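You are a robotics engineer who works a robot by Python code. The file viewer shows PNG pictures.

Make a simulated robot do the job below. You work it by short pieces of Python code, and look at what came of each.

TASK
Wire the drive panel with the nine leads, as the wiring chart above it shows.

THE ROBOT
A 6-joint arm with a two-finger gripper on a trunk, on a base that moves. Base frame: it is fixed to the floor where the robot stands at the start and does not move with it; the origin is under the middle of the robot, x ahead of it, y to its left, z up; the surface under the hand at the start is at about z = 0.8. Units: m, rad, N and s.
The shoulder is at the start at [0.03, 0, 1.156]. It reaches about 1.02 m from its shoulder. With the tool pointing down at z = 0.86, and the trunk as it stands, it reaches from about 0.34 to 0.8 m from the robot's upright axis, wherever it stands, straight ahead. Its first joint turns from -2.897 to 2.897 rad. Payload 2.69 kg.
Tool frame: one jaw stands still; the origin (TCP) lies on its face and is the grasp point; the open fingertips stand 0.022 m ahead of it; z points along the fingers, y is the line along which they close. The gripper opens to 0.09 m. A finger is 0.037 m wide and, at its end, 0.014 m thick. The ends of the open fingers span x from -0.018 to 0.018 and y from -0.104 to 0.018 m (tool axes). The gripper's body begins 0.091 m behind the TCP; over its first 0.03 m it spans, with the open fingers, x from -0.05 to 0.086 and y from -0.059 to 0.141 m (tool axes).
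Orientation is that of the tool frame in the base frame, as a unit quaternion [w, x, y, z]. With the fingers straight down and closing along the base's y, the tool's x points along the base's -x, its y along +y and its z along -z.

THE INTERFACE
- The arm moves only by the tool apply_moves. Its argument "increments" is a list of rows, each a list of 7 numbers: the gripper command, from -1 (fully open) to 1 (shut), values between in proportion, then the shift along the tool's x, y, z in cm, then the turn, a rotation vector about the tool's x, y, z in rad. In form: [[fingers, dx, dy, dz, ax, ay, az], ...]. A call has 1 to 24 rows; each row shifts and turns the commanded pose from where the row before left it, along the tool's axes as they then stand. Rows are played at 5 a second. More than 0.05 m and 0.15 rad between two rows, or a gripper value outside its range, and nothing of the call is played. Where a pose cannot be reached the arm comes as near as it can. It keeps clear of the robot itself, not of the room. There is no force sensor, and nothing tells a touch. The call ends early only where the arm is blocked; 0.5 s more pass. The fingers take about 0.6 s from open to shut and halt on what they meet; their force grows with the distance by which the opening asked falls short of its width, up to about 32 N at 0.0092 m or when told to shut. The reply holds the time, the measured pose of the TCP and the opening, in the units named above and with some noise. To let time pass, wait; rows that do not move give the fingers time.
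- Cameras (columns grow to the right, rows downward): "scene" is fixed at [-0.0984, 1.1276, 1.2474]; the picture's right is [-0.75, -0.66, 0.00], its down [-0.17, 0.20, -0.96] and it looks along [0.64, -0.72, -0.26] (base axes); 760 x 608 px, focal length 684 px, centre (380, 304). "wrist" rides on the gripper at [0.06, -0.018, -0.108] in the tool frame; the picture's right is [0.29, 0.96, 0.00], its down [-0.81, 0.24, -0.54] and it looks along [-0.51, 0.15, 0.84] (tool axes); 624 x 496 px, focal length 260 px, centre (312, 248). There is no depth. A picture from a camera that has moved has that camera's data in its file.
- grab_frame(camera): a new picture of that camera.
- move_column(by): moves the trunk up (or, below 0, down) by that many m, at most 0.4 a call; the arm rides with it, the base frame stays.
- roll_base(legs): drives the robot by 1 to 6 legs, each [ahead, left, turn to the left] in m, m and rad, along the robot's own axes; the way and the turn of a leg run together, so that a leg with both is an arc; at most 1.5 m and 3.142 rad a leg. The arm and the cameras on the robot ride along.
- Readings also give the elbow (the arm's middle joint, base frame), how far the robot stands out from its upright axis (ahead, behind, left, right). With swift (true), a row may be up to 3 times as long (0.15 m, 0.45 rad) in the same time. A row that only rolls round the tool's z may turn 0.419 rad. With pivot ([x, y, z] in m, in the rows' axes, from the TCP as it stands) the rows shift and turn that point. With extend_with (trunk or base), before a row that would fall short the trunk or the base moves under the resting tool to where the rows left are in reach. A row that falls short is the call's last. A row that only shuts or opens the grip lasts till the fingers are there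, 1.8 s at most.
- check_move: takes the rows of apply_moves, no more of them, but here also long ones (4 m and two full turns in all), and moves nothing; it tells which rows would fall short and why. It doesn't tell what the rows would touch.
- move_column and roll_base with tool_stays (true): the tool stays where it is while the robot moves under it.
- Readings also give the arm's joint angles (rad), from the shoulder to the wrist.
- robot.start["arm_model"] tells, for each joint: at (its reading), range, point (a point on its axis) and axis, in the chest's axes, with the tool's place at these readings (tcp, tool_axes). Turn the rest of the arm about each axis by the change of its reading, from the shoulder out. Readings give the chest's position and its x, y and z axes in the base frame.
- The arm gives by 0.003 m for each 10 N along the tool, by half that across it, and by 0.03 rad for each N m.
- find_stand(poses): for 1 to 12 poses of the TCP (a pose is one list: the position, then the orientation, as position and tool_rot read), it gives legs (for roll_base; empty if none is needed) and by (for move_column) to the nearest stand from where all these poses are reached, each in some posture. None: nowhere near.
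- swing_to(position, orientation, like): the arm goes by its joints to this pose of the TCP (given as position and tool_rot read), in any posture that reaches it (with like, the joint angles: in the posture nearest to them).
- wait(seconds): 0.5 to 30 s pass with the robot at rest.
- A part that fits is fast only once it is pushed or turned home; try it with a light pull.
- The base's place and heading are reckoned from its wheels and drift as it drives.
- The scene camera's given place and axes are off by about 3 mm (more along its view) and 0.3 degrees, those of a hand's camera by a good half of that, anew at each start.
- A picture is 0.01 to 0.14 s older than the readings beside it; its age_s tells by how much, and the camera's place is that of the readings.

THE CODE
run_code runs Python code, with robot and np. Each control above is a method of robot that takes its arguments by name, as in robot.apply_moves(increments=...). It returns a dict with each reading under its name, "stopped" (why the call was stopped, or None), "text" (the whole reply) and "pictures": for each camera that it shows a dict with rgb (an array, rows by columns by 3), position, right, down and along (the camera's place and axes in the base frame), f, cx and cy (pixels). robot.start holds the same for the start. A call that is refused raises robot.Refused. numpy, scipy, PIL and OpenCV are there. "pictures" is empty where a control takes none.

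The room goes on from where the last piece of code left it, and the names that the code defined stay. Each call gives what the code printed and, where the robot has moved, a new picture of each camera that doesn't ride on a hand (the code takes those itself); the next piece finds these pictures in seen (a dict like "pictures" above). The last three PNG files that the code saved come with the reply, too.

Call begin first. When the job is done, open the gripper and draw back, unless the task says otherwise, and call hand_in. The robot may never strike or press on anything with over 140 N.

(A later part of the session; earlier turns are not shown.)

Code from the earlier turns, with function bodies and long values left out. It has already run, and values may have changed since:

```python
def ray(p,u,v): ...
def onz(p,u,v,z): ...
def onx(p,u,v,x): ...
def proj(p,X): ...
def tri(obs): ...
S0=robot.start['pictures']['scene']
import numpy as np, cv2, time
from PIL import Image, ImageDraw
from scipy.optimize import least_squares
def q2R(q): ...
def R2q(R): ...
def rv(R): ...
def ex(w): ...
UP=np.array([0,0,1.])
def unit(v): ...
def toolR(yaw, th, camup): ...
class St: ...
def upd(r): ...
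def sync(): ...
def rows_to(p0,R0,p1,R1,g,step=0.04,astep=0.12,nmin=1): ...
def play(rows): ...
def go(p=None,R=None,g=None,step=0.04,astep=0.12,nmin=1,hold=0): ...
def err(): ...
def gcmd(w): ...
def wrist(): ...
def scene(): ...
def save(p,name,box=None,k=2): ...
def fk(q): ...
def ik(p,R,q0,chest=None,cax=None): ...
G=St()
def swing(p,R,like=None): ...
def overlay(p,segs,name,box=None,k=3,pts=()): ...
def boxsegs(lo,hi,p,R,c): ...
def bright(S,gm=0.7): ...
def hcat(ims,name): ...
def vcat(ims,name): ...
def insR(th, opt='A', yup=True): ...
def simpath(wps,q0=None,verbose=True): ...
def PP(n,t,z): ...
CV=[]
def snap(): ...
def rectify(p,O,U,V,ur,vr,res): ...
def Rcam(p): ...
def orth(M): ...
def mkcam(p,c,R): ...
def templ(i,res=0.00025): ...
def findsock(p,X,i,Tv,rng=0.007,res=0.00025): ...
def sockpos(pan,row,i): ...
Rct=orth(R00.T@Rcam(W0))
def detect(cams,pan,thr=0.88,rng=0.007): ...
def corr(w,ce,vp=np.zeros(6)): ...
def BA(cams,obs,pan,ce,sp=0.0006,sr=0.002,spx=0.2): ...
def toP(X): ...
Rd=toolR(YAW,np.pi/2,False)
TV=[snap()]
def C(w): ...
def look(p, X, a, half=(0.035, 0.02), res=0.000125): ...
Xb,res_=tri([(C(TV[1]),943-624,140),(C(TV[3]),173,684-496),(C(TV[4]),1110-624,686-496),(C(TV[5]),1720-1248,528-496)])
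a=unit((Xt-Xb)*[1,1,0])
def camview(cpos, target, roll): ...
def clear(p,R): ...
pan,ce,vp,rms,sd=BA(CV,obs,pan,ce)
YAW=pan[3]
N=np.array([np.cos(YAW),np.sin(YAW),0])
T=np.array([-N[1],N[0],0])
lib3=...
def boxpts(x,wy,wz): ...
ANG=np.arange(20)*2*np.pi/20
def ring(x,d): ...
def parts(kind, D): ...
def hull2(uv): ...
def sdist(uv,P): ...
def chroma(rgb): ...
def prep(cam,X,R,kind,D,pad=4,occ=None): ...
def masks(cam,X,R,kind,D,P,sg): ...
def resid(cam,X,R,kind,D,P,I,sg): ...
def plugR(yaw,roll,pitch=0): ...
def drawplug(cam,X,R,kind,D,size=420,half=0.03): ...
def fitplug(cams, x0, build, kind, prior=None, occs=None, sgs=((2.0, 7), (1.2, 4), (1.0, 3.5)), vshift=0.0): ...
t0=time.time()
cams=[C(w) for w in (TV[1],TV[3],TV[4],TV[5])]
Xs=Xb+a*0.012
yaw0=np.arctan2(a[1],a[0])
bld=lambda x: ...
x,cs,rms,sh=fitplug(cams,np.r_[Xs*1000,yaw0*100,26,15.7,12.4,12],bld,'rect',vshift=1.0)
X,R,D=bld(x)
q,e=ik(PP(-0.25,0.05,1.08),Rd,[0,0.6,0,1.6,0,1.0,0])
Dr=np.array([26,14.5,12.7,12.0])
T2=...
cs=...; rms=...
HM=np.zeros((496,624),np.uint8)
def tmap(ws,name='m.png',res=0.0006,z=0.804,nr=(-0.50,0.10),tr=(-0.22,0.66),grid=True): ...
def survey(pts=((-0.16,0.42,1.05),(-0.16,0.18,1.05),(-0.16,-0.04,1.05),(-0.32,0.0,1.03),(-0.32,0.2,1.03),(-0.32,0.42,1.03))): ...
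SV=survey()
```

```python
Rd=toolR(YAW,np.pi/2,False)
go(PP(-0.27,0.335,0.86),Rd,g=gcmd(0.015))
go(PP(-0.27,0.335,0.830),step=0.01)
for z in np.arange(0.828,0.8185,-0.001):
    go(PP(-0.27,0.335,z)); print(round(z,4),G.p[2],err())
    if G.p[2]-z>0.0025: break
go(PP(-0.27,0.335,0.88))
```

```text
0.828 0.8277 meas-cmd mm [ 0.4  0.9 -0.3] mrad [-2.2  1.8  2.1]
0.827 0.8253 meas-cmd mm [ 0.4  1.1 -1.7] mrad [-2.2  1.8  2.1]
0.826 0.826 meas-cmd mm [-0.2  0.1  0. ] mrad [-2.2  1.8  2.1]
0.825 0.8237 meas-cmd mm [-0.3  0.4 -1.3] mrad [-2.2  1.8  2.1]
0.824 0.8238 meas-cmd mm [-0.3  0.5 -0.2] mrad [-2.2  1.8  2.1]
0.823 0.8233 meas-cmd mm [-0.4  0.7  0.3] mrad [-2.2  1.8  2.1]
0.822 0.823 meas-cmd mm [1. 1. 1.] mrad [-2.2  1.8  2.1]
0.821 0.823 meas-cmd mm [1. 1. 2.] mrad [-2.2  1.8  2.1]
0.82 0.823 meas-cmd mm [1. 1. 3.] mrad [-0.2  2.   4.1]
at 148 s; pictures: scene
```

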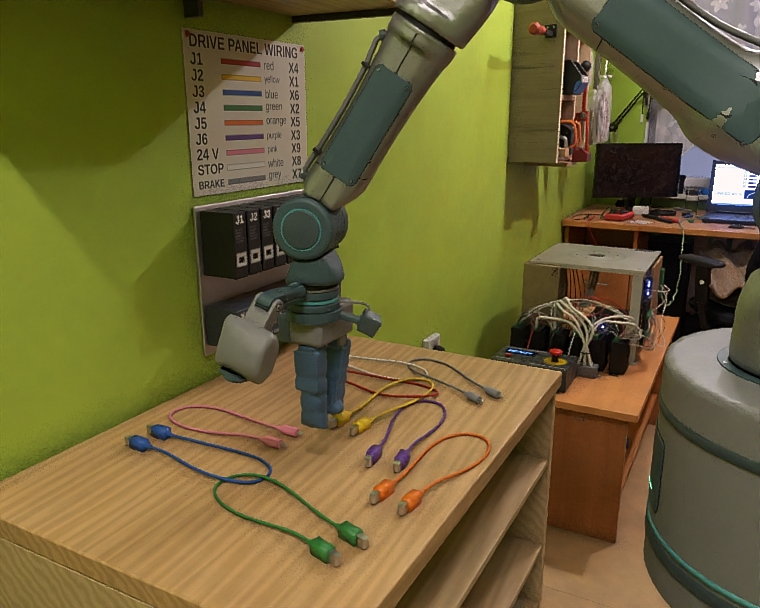

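```python
ZT=0.801
DIM={'rect':np.array([26,14.5,12.7,12.0])}
def locate(w,n,t,yawP,kind='rect',roll=np.pi/2,D=None,h=None):
    D=DIM[kind] if D is None else D; c=C(w); X0=PP(n,t,0)
    if h is None: h=(D[1] if (kind!='rect' or abs(np.sin(roll))>0.7) else D[2])/2000
    b=lambda v:(np.r_[v[:2]/1000,ZT+h],plugR(v[2]/100,roll),D)
    xx,cs,rms,_=fitplug([c],np.r_[X0[:2]*1000,(YAW+yawP)*100],b,kind,sgs=((3,10),(2,6),(1.0,3.5)))
    X,R,_=b(xx); return X,xx[2]/100,drawplug(c,X,R,kind,D),rms
def grasp(X,yaw,th,opt,phi,sf,W=0.0127,H=0.0145,gap=0.001,clr=0.001):
    a=np.array([np.cos(yaw),np.sin(yaw),0]); R=toolR(yaw,th,opt=='A'); side=R[:,1].copy()
    sg=np.sign(np.cross(a,side)@UP); R=ex(a*phi*sg)@R
    cs=np.array([[-0.018,0,0.022],[0.018,0,0.022]])@R.T
    edge=np.r_[X[:2],ZT+H]+side*W/2      # the plug's top edge on the pad's side
    A=np.array([a,UP,R[:,1]]); b=np.array([X@a+sf-(cs@a).max(),ZT+clr-cs[:,2].min(),edge@R[:,1]+gap])
    return np.linalg.solve(A,b),R
def settle(p,R=None,tol=0.0007,n=3):
    # correct the command until the measured place agrees
    go(p,R,step=0.01)
    for i in range(n):
        e=np.array(p)-G.p
        if np.linalg.norm(e)<tol*1.7: break
        go(G.cp+0.6*e)
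    return (G.p-p)*1000
Rv=toolR(YAW+np.pi/2,np.pi/2,False)
go(PP(-0.40,0.40,0.88),Rv,g=gcmd(0.02)); w=snap()
X,yw,im,rms=locate(w,-0.42,0.383,np.pi/2); print(toP(X),yw-YAW,rms)
pg,Rg=grasp(X,yw,np.pi/2,'B',np.radians(10),0.004); print(toP(pg))
go(pg+UP*0.03,Rg); w2=snap()
X2,yw2,im2,rms=locate(w2,*toP(X)[:2],yw-YAW); print(toP(X2),yw2-YAW,rms)
hcat([im,im2],'f.png'); save(w2,'w.png')
```

```text
[-0.4193  0.3761  0.8083] 1.4660421240903645 0.34924888899773143
[-0.4267  0.3628  0.8237]
[-0.4201  0.376   0.8083] 1.4743319859129886 0.42284798539193263
at 152 s; pictures: scene, f.png, w.png
```

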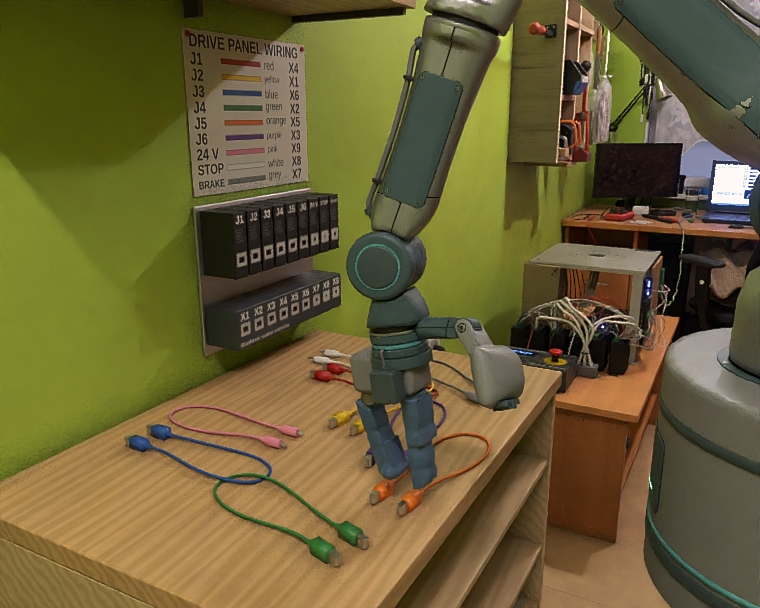

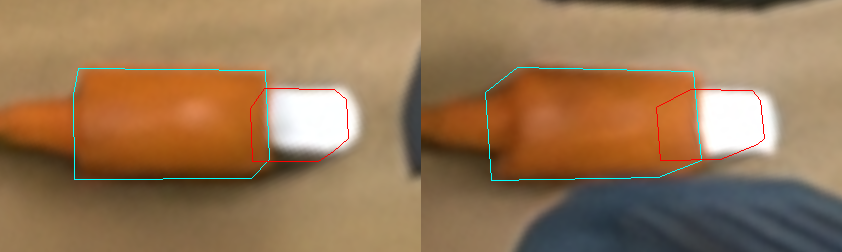

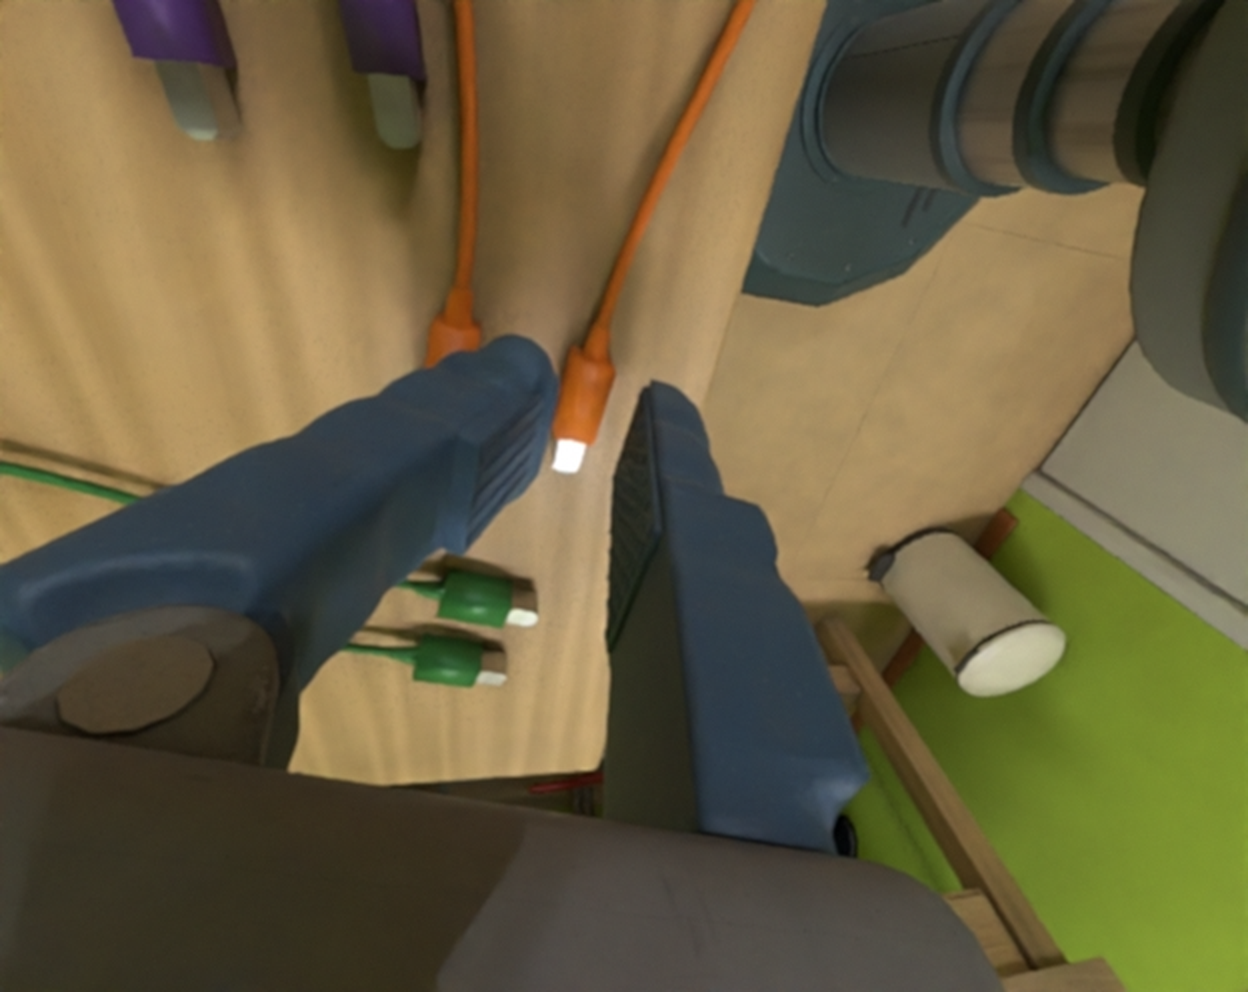

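```python
DIM['rect']=np.array([26,14.5,12.7,13.5])
X,yw,im,rms=locate(w,-0.379,0.372,np.pi/2); print(toP(X),yw-YAW,rms)
pg,Rg=grasp(X,yw,np.pi/2,'B',np.radians(10),0.004)
go(pg+UP*0.03,Rg); w2=snap()
X2,yw2,im2,rms=locate(w2,*toP(X)[:2],yw-YAW); print(toP(X2),yw2-YAW,rms)
pg,Rg=grasp((X+X2)/2,(yw+yw2)/2,np.pi/2,'B',np.radians(10),0.004)
print(settle(pg,Rg),G.open); wa=snap()
ims=[Image.fromarray(wa['rgb'][150:310,240:400]).resize((480,480),Image.LANCZOS)]
for ww in (0.013,0.009,0.0):
    go(g=gcmd(ww),hold=3); print(G.open,err()); wb=snap(); ims.append(Image.fromarray(wb['rgb'][150:310,240:400]).resize((480,480),Image.LANCZOS))
hcat(ims,'w.png'); S=scene(); save(bright(S),'s.png',(330,440,450,540),8)
```

```text
[-0.3797  0.3714  0.8083] 1.456733809632104 0.3192914243220204
[-0.3809  0.3708  0.8083] 1.4813867213630632 0.4308023616320968
[-0.1037  0.493  -0.1658] 0.0199
0.0129 meas-cmd mm [-0.2  0.8 -0.4] mrad [ 0.7  0.  -2.7]
0.012 meas-cmd mm [-0.3  0.3 -0.7] mrad [ 0.3  2.8 -5.5]
0.0114 meas-cmd mm [-0.3  0.7 -0.7] mrad [ 0.3  2.8 -5.5]
at 158 s; pictures: scene, w.png, s.png
```

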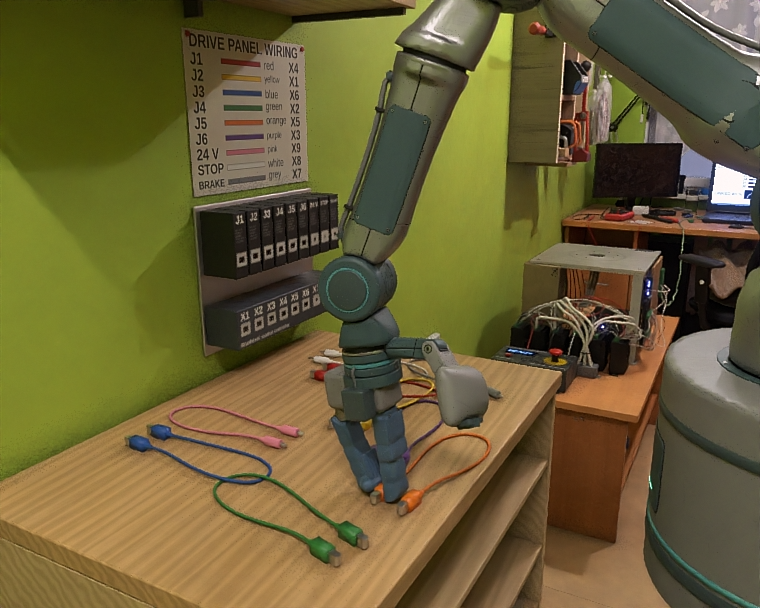

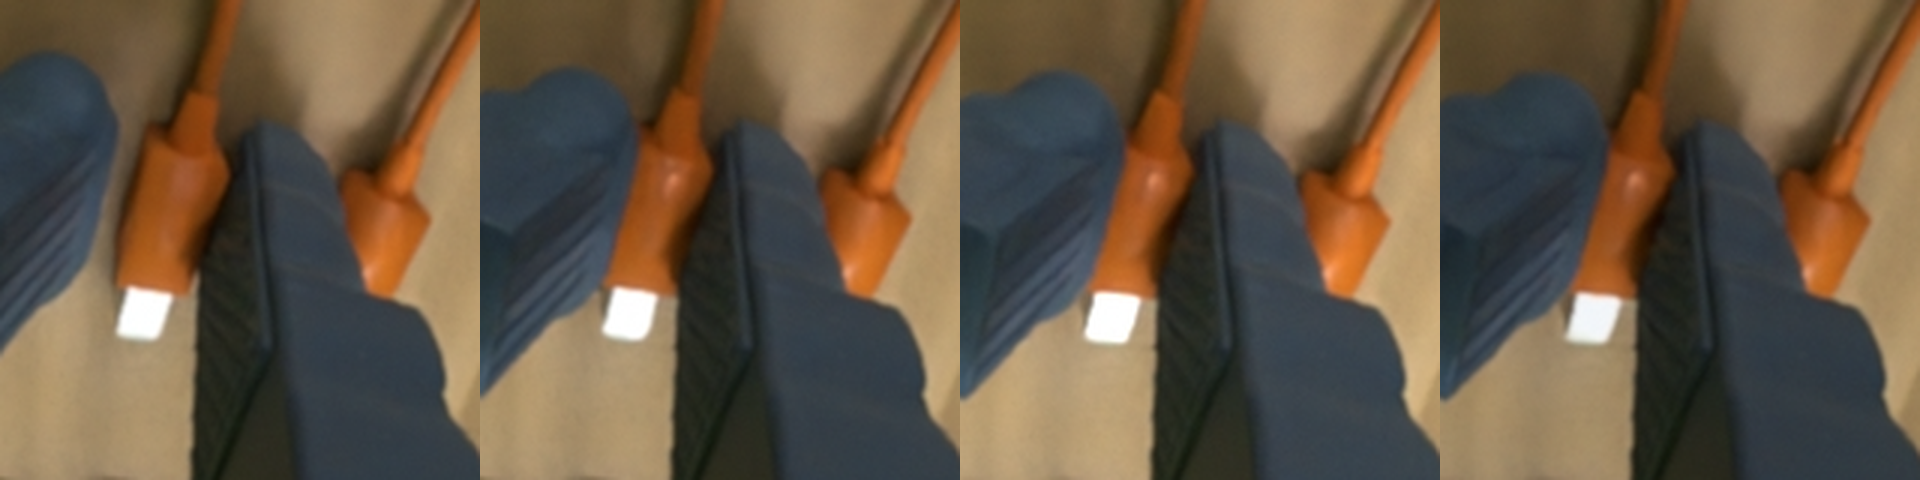

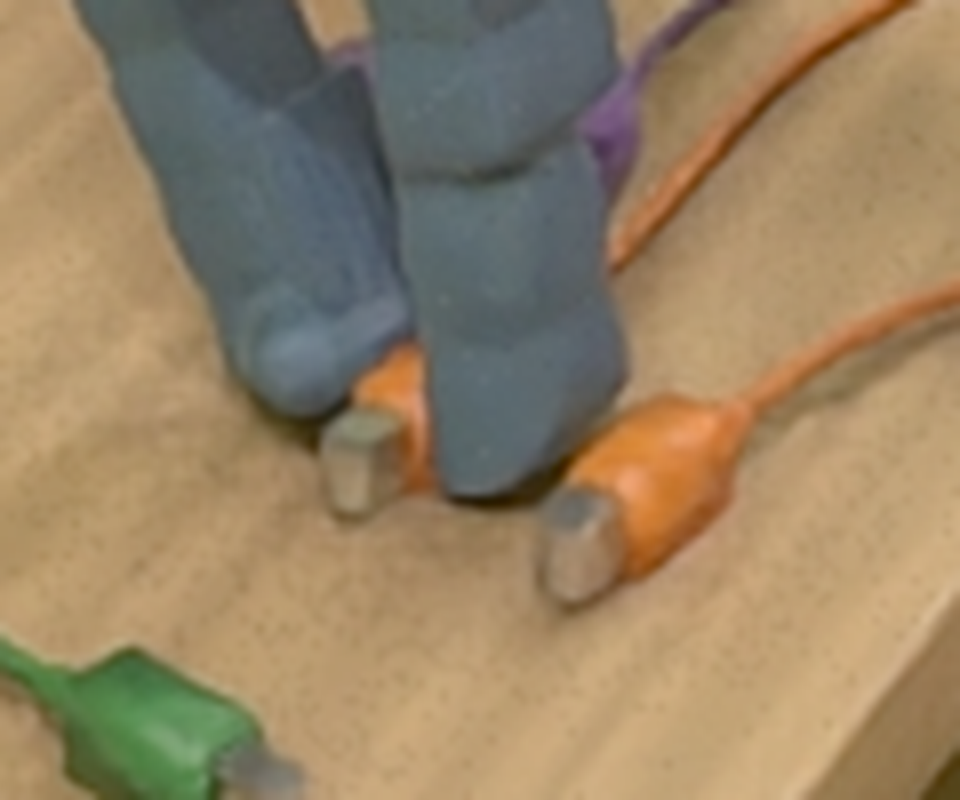

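```python
go(G.cp+UP*0.08,step=0.02); S1=scene(); print(G.open)
go(PP(-0.38,0.33,1.05),step=0.03); S2=scene(); wb=snap(); print(G.open)
hcat([Image.fromarray(s_['rgb'][200:560,280:560]).resize((840,1080),Image.LANCZOS) for s_ in (S1,S2)],'s.png'); save(wb,'w.png')
```

```text
0.0114
0.0114
at 161 s; pictures: scene, s.png, w.png
```

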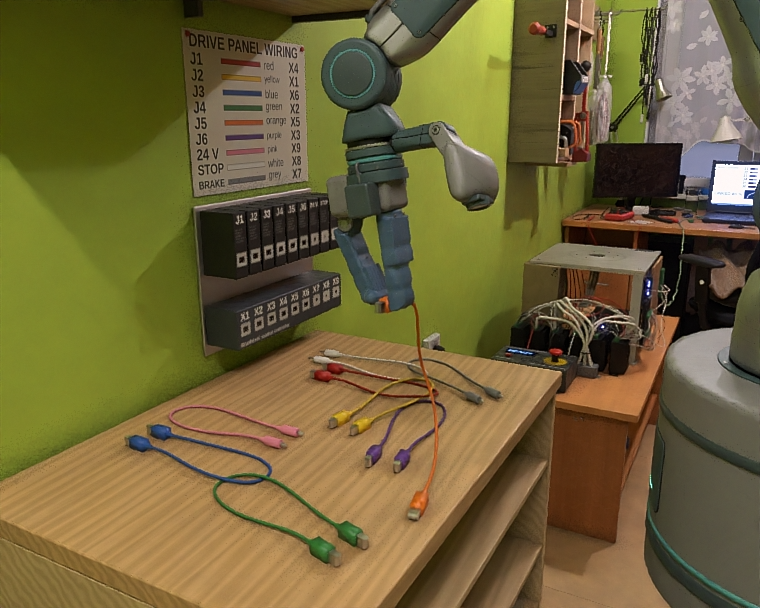

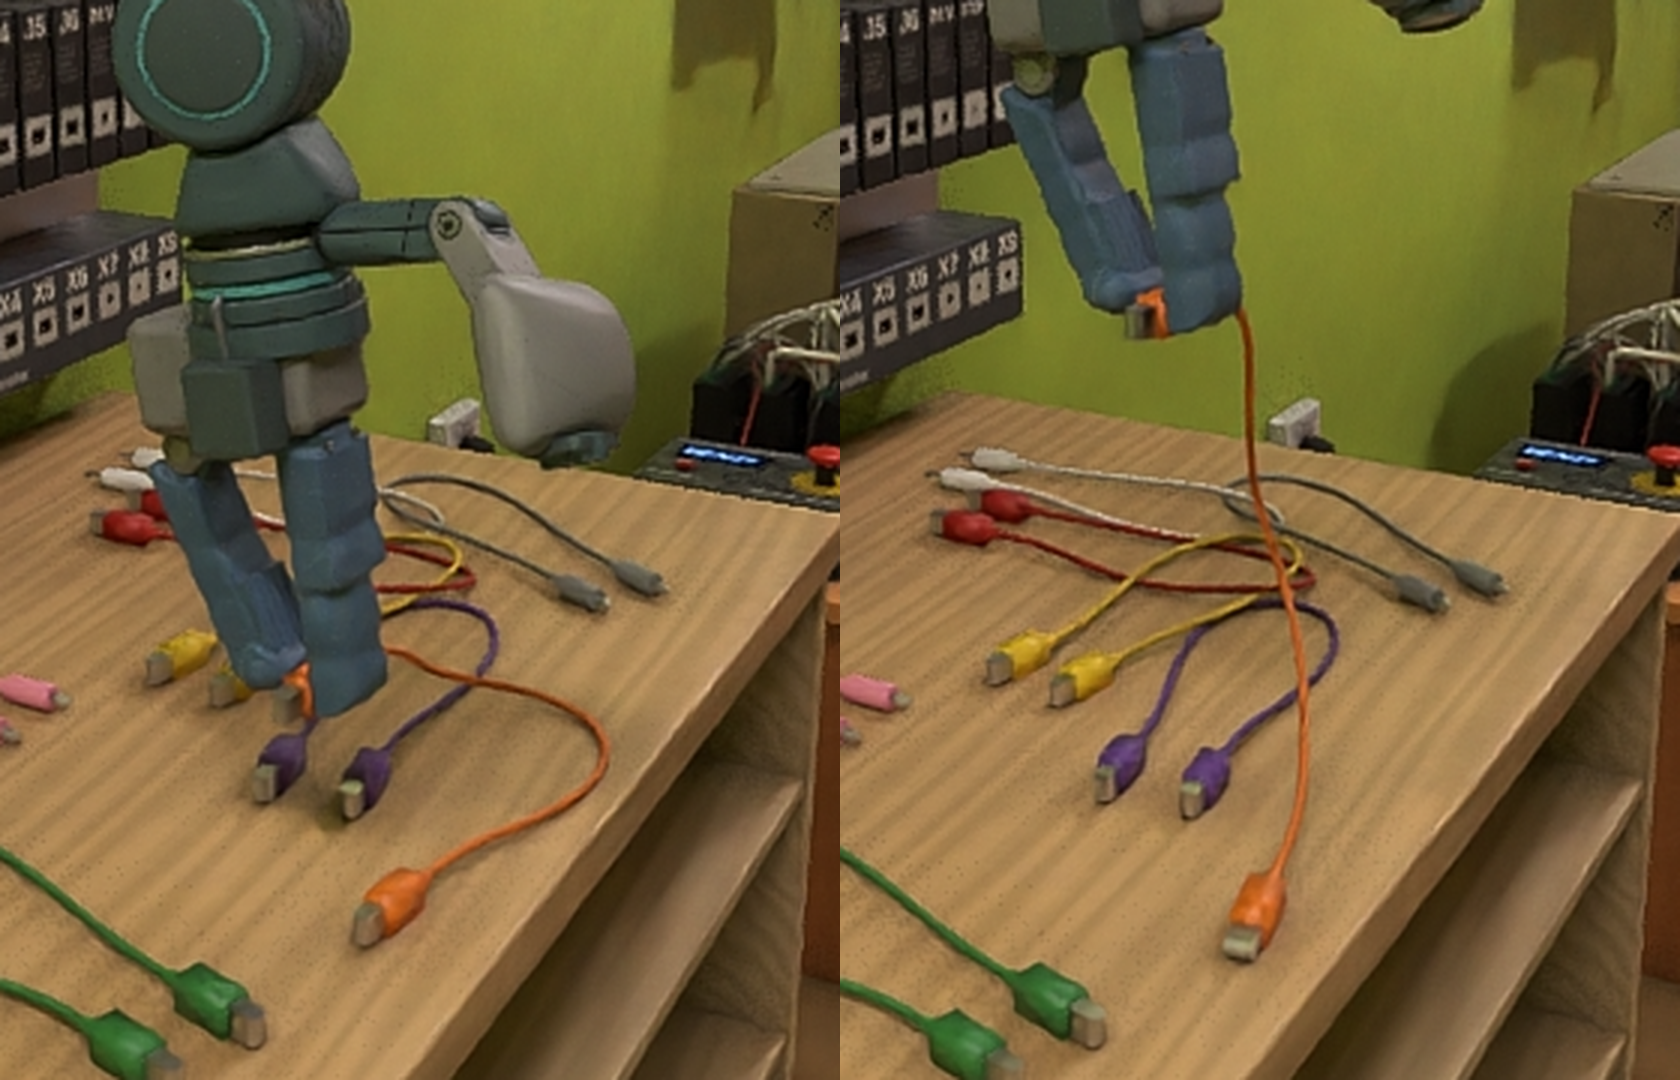

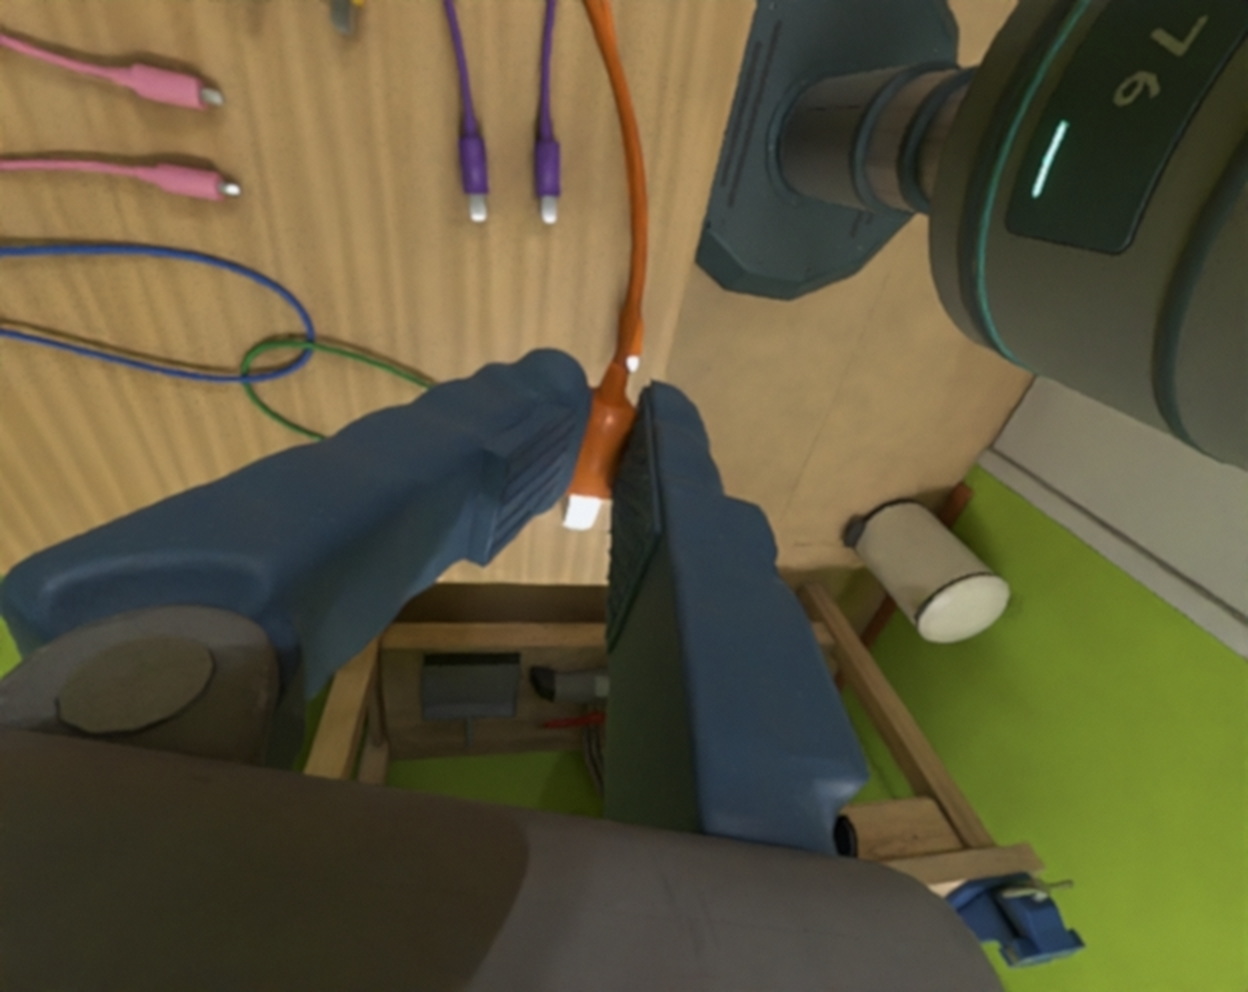

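```python
go(pg+UP*0.05,step=0.03); go(pg+UP*0.001,step=0.01)
go(g=gcmd(0.02),hold=3); go(G.cp+UP*0.05,step=0.02)
go(PP(-0.23,0.25,0.88),toolR(YAW+np.pi/2,np.pi/2,False)); w=snap()
for nt in ((-0.228,0.227),(-0.268,0.232)):
    X,yw,im,rms=locate(w,*nt,np.pi/2); print(toP(X),yw-YAW,rms)
save(w,'w.png')
```

```text
[-0.228   0.2234  0.8083] 1.4448566075744447 0.3041274129088552
[-0.2679  0.2292  0.8083] 1.4587710496387614 0.3430041712209575
at 168 s; pictures: scene, w.png
```

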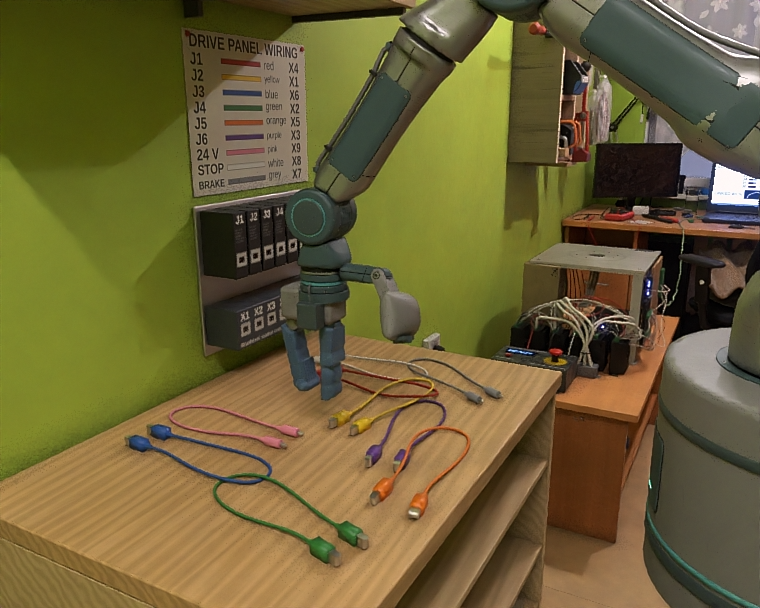

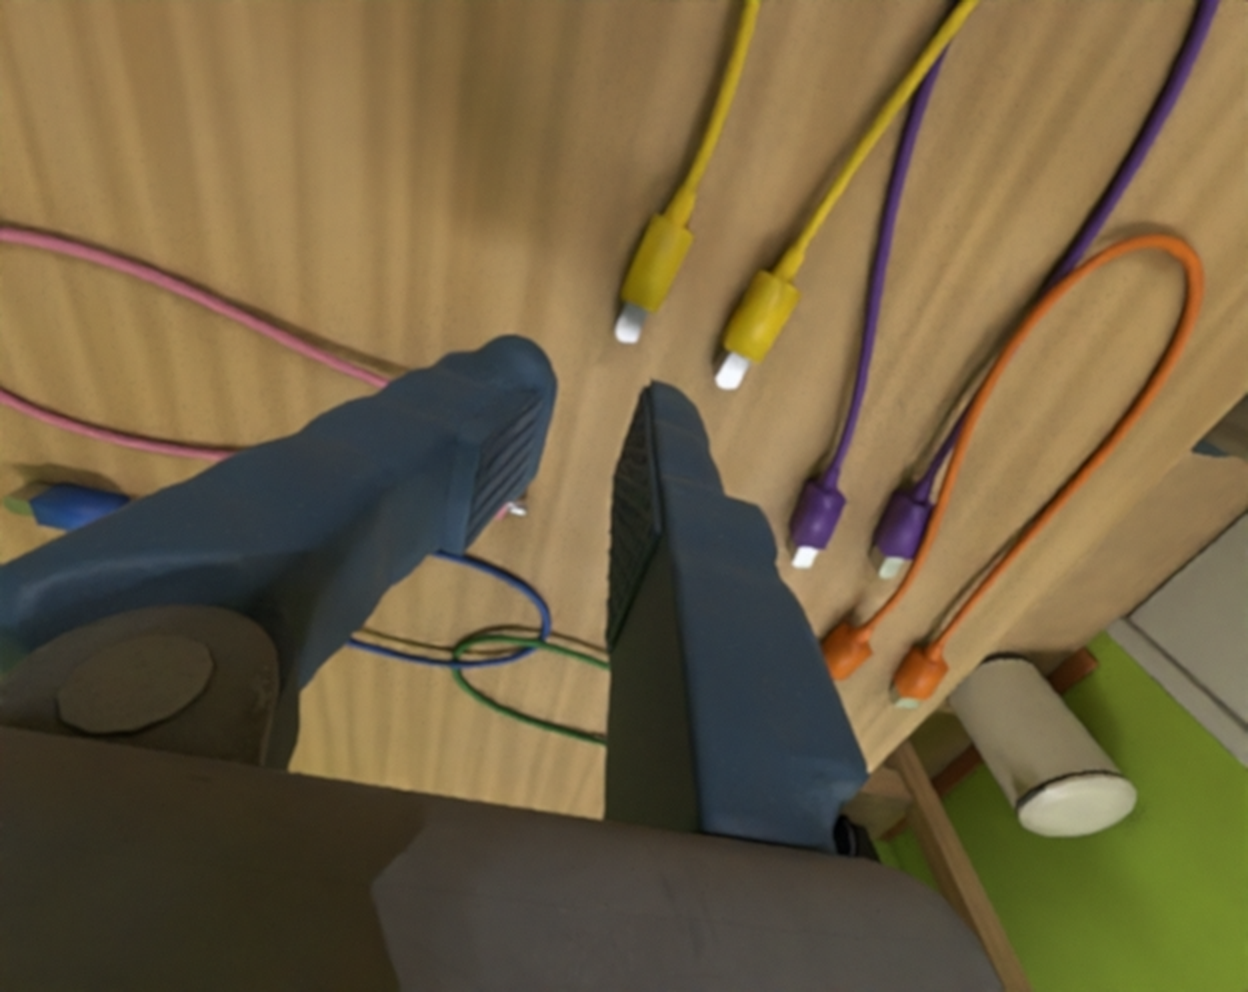

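```python
def crop(w,box=(240,150,400,310),k=3): return Image.fromarray(w['rgb'][box[1]:box[3],box[0]:box[2]]).resize((int((box[2]-box[0])*k),int((box[3]-box[1])*k)),Image.LANCZOS)
TH=np.radians(71)
X,yw,im,rms=locate(w,-0.228,0.2234,1.445)
pg,Rg=grasp(X,yw,TH,'B',np.radians(14),0.005,clr=0.0005)
go(pg+UP*0.03,Rg,g=gcmd(0.018)); w2=snap()
X2,yw2,im2,rms=locate(w2,*toP(X)[:2],yw-YAW); print(toP(X2),yw2-YAW,rms)
X=(X+X2)/2; pg,Rg=grasp(X,yw,TH,'B',np.radians(14),0.005,clr=0.0005)
print(settle(pg,Rg),G.open); ims=[crop(snap())]
for ww in (0.012,0.008,0.0):
    go(g=gcmd(ww),hold=3); print(G.open,err()); wb=snap(); ims.append(crop(wb))
hcat(ims,'w.png'); S=scene(); save(bright(S),'s.png',(280,360,400,460),8)
```

```text
[-0.2291  0.2228  0.8083] 1.4827166584228206 0.6135561132486713
[ 0.7145  0.9088 -0.0697] 0.0175
0.0124 meas-cmd mm [ 0.7  0.5 -0.7] mrad [6.3 2.2 2.1]
0.0116 meas-cmd mm [ 1.2 -1.4  0.1] mrad [4.9 3.5 2.5]
0.011 meas-cmd mm [ 0.8  1.  -0.1] mrad [-2.4 -1.2  2.7]
at 176 s; pictures: scene, w.png, s.png
```

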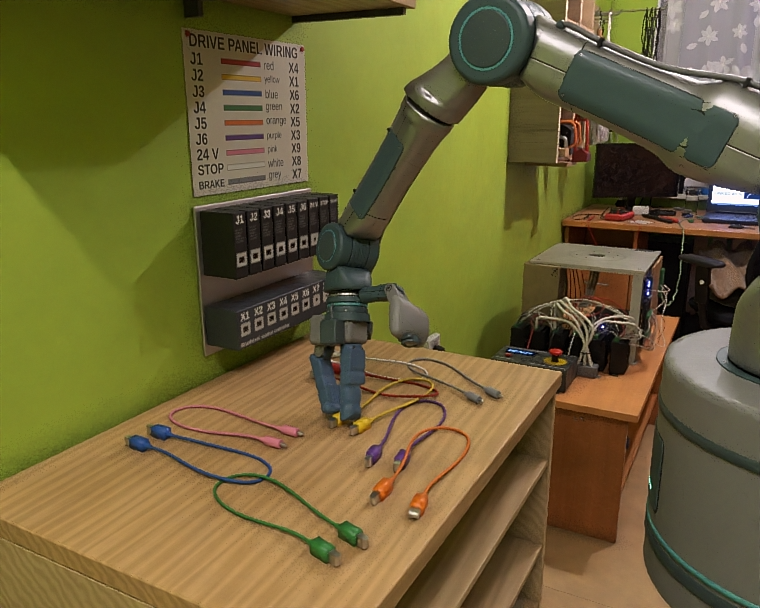

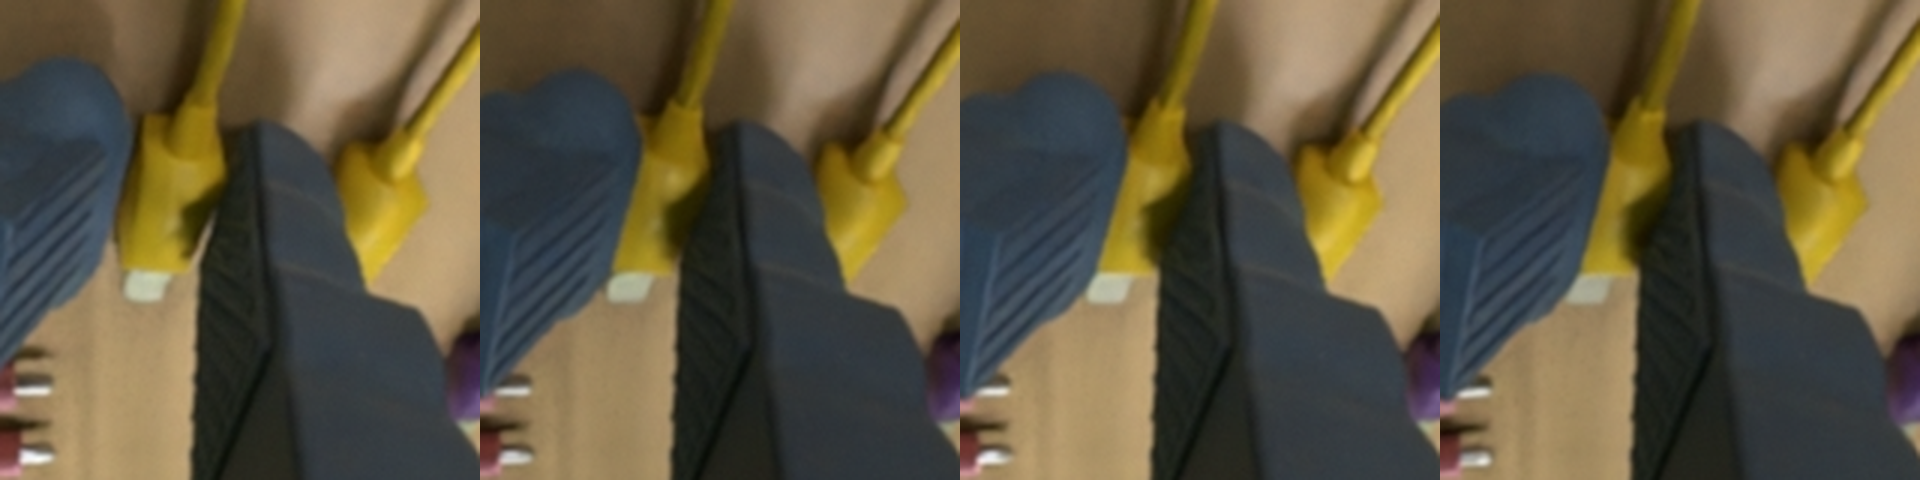

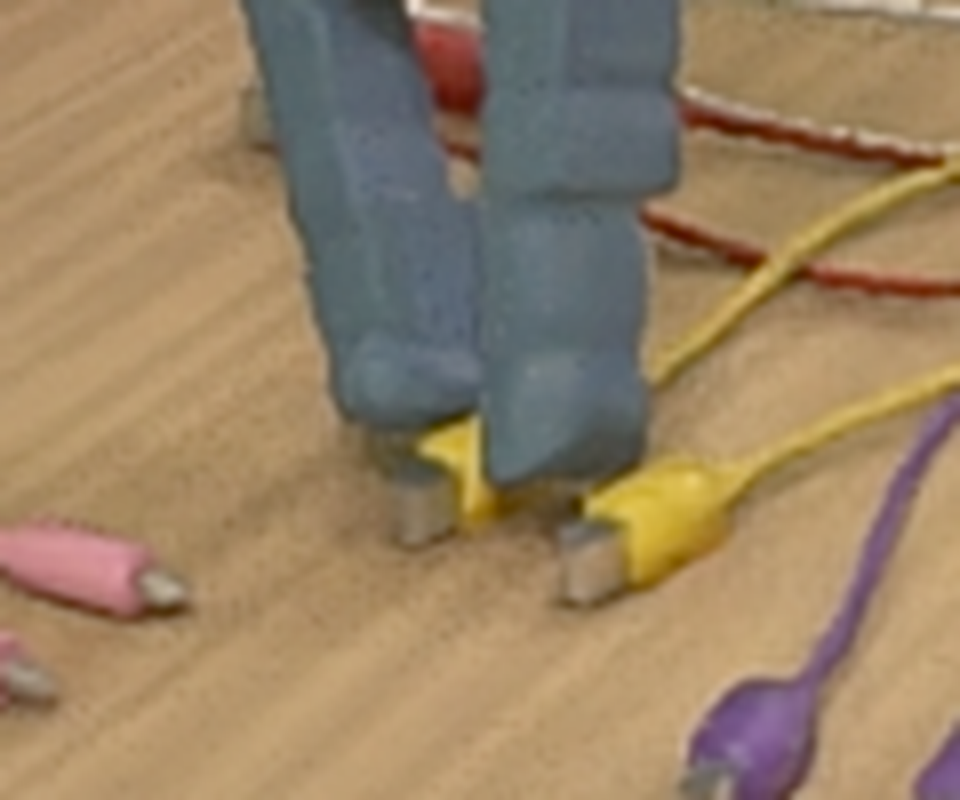

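```python
def tool_of(w):
    # tool pose that belongs to a wrist picture (nominal mount)
    R=orth(Rcam(w))@Rct.T; return w['position']-R@ctn,R
ctn=np.mean([ (orth(Rcam(w))@Rct.T).T@(w['position']-w['tp']) for w in CV],0); print(ctn,np.std([ (orth(Rcam(w))@Rct.T).T@(w['position']-w['tp']) for w in CV],0))
wgrip=wb; Xtab=X.copy(); ywtab=yw
go(G.cp+UP*0.06,step=0.015); w1=snap(); print(G.open)
go(PP(-0.22,0.22,0.97),step=0.03); w2=snap(); print(G.open)
hcat([crop(wgrip,(255,175,355,275),6),crop(w1,(255,175,355,275),6),crop(w2,(255,175,355,275),6)],'w.png')
# scene camera from the sockets
so=detect([S0],pan,0.7,0.012); print([(o[1],o[2],(o[3]-proj(S0,sockpos(pan,o[1],o[2]))).round(2).tolist(),round(o[4],2)) for o in so])
```

```text
[ 0.0598 -0.0177 -0.1084] [0.0008 0.0009 0.0009]
0.011
0.011
[('X', 0, [-2.46, -3.67], 0.92), ('X', 1, [-2.32, -3.64], 0.94), ('X', 2, [-2.32, -3.68], 0.93), ('X', 3, [-2.24, -3.63], 0.92), ('X', 4, [-2.26, -3.57], 0.93), ('X', 5, [-2.22, -3.57], 0.92), ('X', 6, [-2.02, -3.65], 0.93), ('X', 7, [-2.1, -3.64], 0.94), ('X', 8, [-2.03, -3.67], 0.91), ('J', 0, [-2.68, -3.74], 0.93), ('J', 1, [-2.66, -3.81], 0.92), ('J', 2, [-2.52, -3.81], 0.92), ('J', 3, [-2.55, -3.76], 0.92), ('J', 4, [-2.47, -3.83], 0.92), ('J', 5, [-2.41, -3.76], 0.9), ('J', 6, [-2.3, -3.97], 0.92), ('J', 7, [-2.34, -3.94], 0.91), ('J', 8, [-2.28, -3.74], 0.9)]
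at 179 s; pictures: scene, w.png
```

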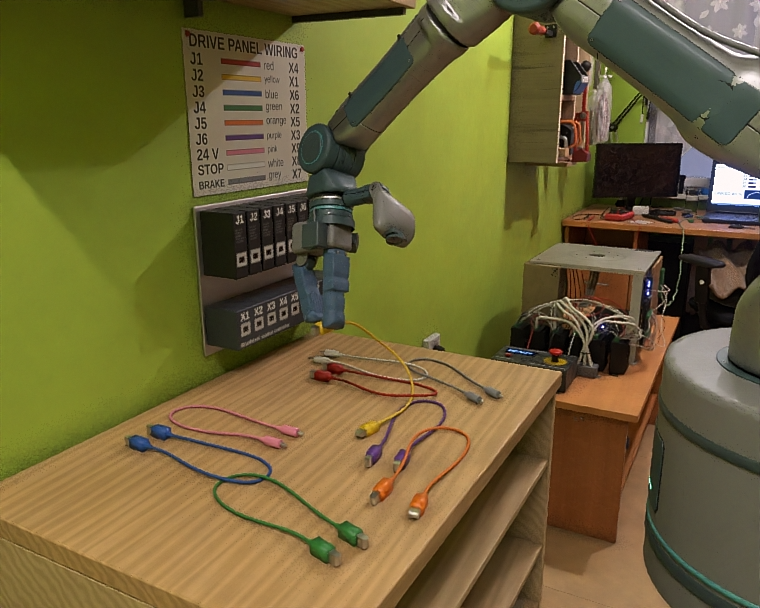

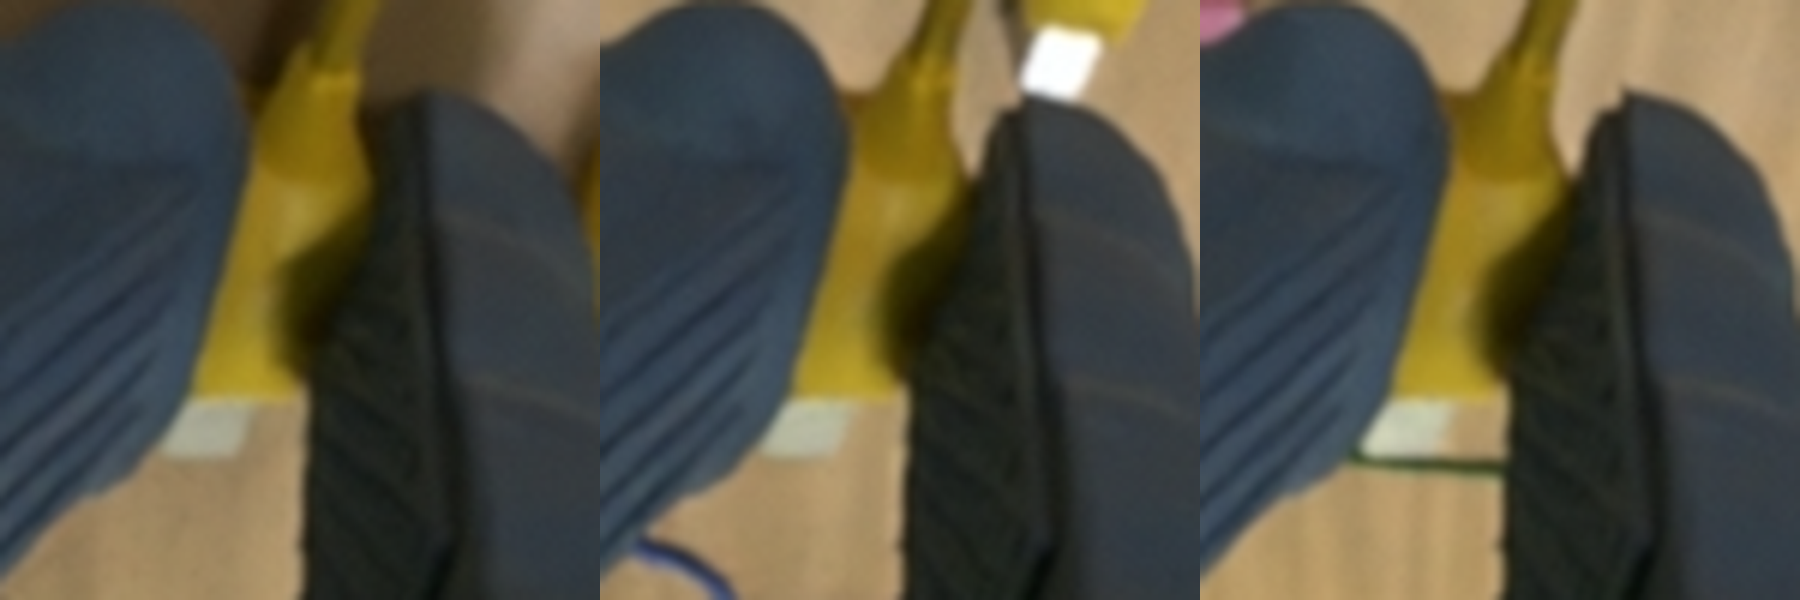

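```python
def visible(w,X):
    c=C(w); uv=proj(c,X); 
    if (X-c['position'])@c['along']<0.02: return False
    for du in(-22,0,22):
        for dv in(-22,0,22):
            u,v=int(uv[0]+du),int(uv[1]+dv)
            if not(0<=u<624 and 0<=v<496) or HM[v,u]: return False
    return True
guess=[(-0.394,0.501,np.pi-0.2),(-0.404,0.461,np.pi-0.2),(-0.008,0.412,0),(-0.008,0.371,0),(-0.328,0.298,np.pi/2),(-0.369,0.293,np.pi/2),(-0.095,0.078,0),(-0.095,0.042,0),(-0.228,0.2234,1.46),(-0.268,0.229,1.46),(-0.42,0.376,1.47),(-0.38,0.371,1.47)]
spts=[]
S0s=dict(S0); S0s['cx']-=2.3; S0s['cy']-=3.7
for n,t,y in guess:
    X0=PP(n,t,0.808); ws=sorted([w for w in SV+TV+T2[1::2] if visible(w,X0)],key=lambda w:np.linalg.norm(w['position']-X0)/abs(unit(w['position']-X0)[2]))[:3]
    L=[locate(w,n,t,y) for w in ws]; Xm=np.median([l[0] for l in L],0); ym=np.median([l[1] for l in L])
    _,cs,rms,sh=fitplug([S0s],[],lambda v:(Xm,plugR(ym,np.pi/2),DIM['rect']),'rect',vshift=10,sgs=((2,6),(1.2,4),(1,3)))
    Xc=Xm-0.01*plugR(ym,0)[:,0]; spts.append((Xc,proj(cs[0],Xc))); print(toP(Xm),(np.std([l[0] for l in L],0)*1000).round(1),len(L),sh.round(2))
def fsc(x):
    c=corr(S0,np.r_[x,0]); r=[(proj(c,sockpos(pan,o[1],o[2]))-o[3])/0.15 for o in so]+[(proj(c,X)-uv)/0.7 for X,uv in spts]
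    return np.r_[np.ravel(r),x[:3]/0.01,x[3:]/0.01]
s=least_squares(fsc,np.zeros(6),loss='soft_l1',x_scale=0.001); sce=np.r_[s.x,0]; print(sce*1000,s.fun.round(1))
def CS(S): return corr(S,sce)
```

```text
[-0.3933  0.4982  0.8083] [0.3 0.5 0. ] 2 [-1.02  0.89]
[-0.4037  0.4599  0.8083] [0.3 0.2 0. ] 2 [-0.33  0.82]
[-0.0157  0.4121  0.8083] [0.5 1.1 0. ] 3 [-1.86  0.81]
[-0.0157  0.3736  0.8083] [1.2 1.2 0. ] 3 [-1.26  0.54]
[-0.3296  0.2986  0.8083] [0.5 1.  0. ] 3 [-1.22  0.91]
[-0.3693  0.2936  0.8083] [0.1 0.6 0. ] 3 [-1.16  0.37]
[-0.099   0.0808  0.8083] [0.8 0.8 0. ] 3 [-0.07  0.49]
[-0.1001  0.041   0.8083] [0.9 0.7 0. ] 2 [-0.8   0.64]
[-0.2279  0.2246  0.8083] [0.4 0.5 0. ] 3 [-0.53  0.66]
[-0.2673  0.2304  0.8083] [0.4 0.5 0. ] 3 [-0.51  0.78]
[-0.4195  0.3762  0.8083] [0.9 0.2 0. ] 2 [-1.09  1.48]
[-0.3803  0.3715  0.8083] [0.9 1.3 0. ] 3 [-1.5   1.28]
[ 3.1334 -0.858   2.8956 -5.9987  0.6598 -0.1492  0.    ] [-0.9  0.8 -1.3  0.5 -0.8  0.6 -0.8  0.1 -0.2 -0.4 -0.1 -0.5 -1.  -0.2 -0.1 -0.4 -0.1 -0.3 -0.4  0.1  0.1  0.4 -0.2  0.3  0.6 -0.2  0.6  0.1  0.7 -0.4  0.5
  0.9  1.2  0.6  1.2 -0.8 -0.4  0.  -1.1  0.   1.4 -0.5  0.7 -0.1  1.  -0.5  0.9  0.3  0.  -0.4  1.2 -0.6  0.3 -0.4  0.2 -0.5  0.4 -1.1  1.1 -0.9  0.3 -0.1
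  0.3 -0.6  0.1 -0. ]
at 179 s; pictures: none, as the robot has not moved
```

```python
def SK(name): 
    row=name[0]; return sockpos(pan,row,int(name[1])-1)
def hand_prior(wg,X,yaw,roll0,D,kind='rect'):
    tp,tR=tool_of(wg); a=tR.T@np.array([np.cos(yaw),np.sin(yaw),0]); a[1]=0; a=unit(a)
    thick=(D[2] if (kind=='rect' and abs(np.sin(roll0))>0.7) else D[1])/1000
    yv=np.array([0,1.,0])
    Rh=np.stack([a,np.cross(yv,a),yv],1) if (kind=='rect' and abs(np.sin(roll0))>0.7) else np.stack([a,yv,np.cross(a,yv)],1)
    Xh=tR.T@(X-tp); up=tR.T@UP; perp=np.cross(a,yv); perp*=np.sign(perp@up)
    Xh[1]=-thick/2
    if kind=='rect':
        hh=(D[1] if abs(np.sin(roll0))>0.7 else D[2])/2000; want=hh*abs(perp@up)+thick/2*abs(up[1])
    else: want=thick/2
    Xh=Xh+perp*((ZT+want)-(tp+tR@Xh)[2])/(perp@up)
    return Xh,Rh
Xh,Rh=hand_prior(wgrip,Xtab,ywtab,np.pi/2,DIM['rect']); print(Xh*1000,Rh)
def toolfor(X,Rp,Xh,Rh):
    R=Rp@Rh.T; return X-R@Xh,R
RP=np.stack([N,T,UP],1)
pI,RI=toolfor(SK('X1')-N*0.10+UP*0.06,RP,Xh,Rh); print(RI[:,1],RI[:,2]@T)
wp=[toolfor(PP(-0.17,0.20,0.98),RP@ex([-np.pi/2*0.8,0,0]),Xh,Rh),(pI,RI)]
simpath(wp); simpath([toolfor(SK('X1'),RP,Xh,Rh)],simpath(wp,verbose=False)[0])
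```

```text
[-13.1133  -6.35    21.1648] [[-0.9467  0.322   0.    ]
 [ 0.     -0.      1.    ]
 [ 0.322   0.9467  0.    ]]
[0. 0. 1.] 0.9467491081747381
[ 0.1   0.61  0.    1.81  0.71  0.52 -0.64] err 0.0000 dq 0.16
[ 0.43  1.31  0.    1.14  1.49  1.64 -0.88] err 0.0000 dq 0.21
[ 0.38  1.8   0.    0.2   1.55  1.59 -0.43] err 0.0165 dq 0.94
at 179 s; pictures: none, as the robot has not moved
```

```python
b=G.r['robot x, y, heading']; bp=toP([b[0],b[1],0]); print(bp,b[2]-YAW)
for zc in (1.156,1.05,0.98):
    for nm in ('X1','X4','X6','J1','J6'):
        p_,R_=toolfor(SK(nm),RP,Xh,Rh); ch=PP(-0.772,0.08,zc)
        q,e=ik(p_,R_,[0.4,1.3,0,1.1,1.5,1.6,-0.8],chest=ch); print(zc,nm,q.round(2),round(e,4))
d=PP(-0.772,0.08,0)-[b[0],b[1],0]; h=b[2]
leg=[float(d@[np.cos(h),np.sin(h),0]),float(d@[-np.sin(h),np.cos(h),0]),0.0]; print(leg)
r=upd(robot.roll_base(legs=[leg],tool_stays=True)); print(r['text']); print(err())
```

```text
[-0.8369  0.1904  0.    ] -0.007536502663715666
1.156 X1 [ 0.26  1.45  0.    1.02  1.62  1.53 -0.9 ] 0.0
1.156 X4 [ 0.41  1.55  0.    0.76  1.51  1.63 -0.75] 0.0
1.156 X6 [ 0.5   1.78  0.    0.27  1.49  1.73 -0.48] 0.0
1.156 J1 [ 0.26  1.19  0.    1.21  1.62  1.53 -0.83] 0.0
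1.156 J6 [ 0.5   1.38  0.    0.77  1.47  1.72 -0.59] 0.0
1.05 X1 [ 0.26  1.22  0.    1.2   1.62  1.53 -0.85] 0.0
1.05 X4 [ 0.41  1.3   0.    0.99  1.51  1.63 -0.73] 0.0
1.05 X6 [ 0.5   1.41  0.    0.74  1.47  1.72 -0.59] 0.0
1.05 J1 [ 0.26  1.    0.    1.28  1.61  1.52 -0.71] 0.0
1.05 J6 [ 0.5   1.19  0.    0.87  1.49  1.72 -0.5 ] 0.0
0.98 X1 [ 0.26  1.09  0.    1.26  1.61  1.53 -0.78] 0.0
0.98 X4 [ 0.41  1.17  0.    1.06  1.52  1.64 -0.67] 0.0
0.98 X6 [ 0.5   1.28  0.    0.84  1.48  1.72 -0.55] 0.0
0.98 J1 [ 0.26  0.9   0.    1.28  1.61  1.52 -0.61] 0.0
0.98 J6 [ 0.5   1.1   0.    0.86  1.5   1.73 -0.4 ] 0.0
[0.0657330270160743, -0.1099187000461307, 0.0]
clock: 181.6
position: [0.5741, 0.4682, 0.9713]
tool_rot: [-0.021, 0.713, -0.671, -0.204]
opening: 0.011
joint angles: [-0.106, 0.684, 0.0, 1.731, 0.475, 0.942, -1.63]
elbow: [0.3671, 0.3077, 1.4458]
trunk travel left (down, up): [-0.225, 0.315]
robot x, y, heading: [0.0696, 0.212, 0.22]
stands out: [0.654, 0.27, 0.27, 0.27]
chest position: [0.0716, 0.2084, 1.1555]
chest axes: [[0.9759, 0.2182, -0.0035], [-0.2182, 0.9759, 0.0001], [0.0034, 0.0007, 1.0]]
meas-cmd mm [ 0.  -0.3  1.3] mrad [3.1 2.1 1.1]
at 182 s; pictures: scene
```

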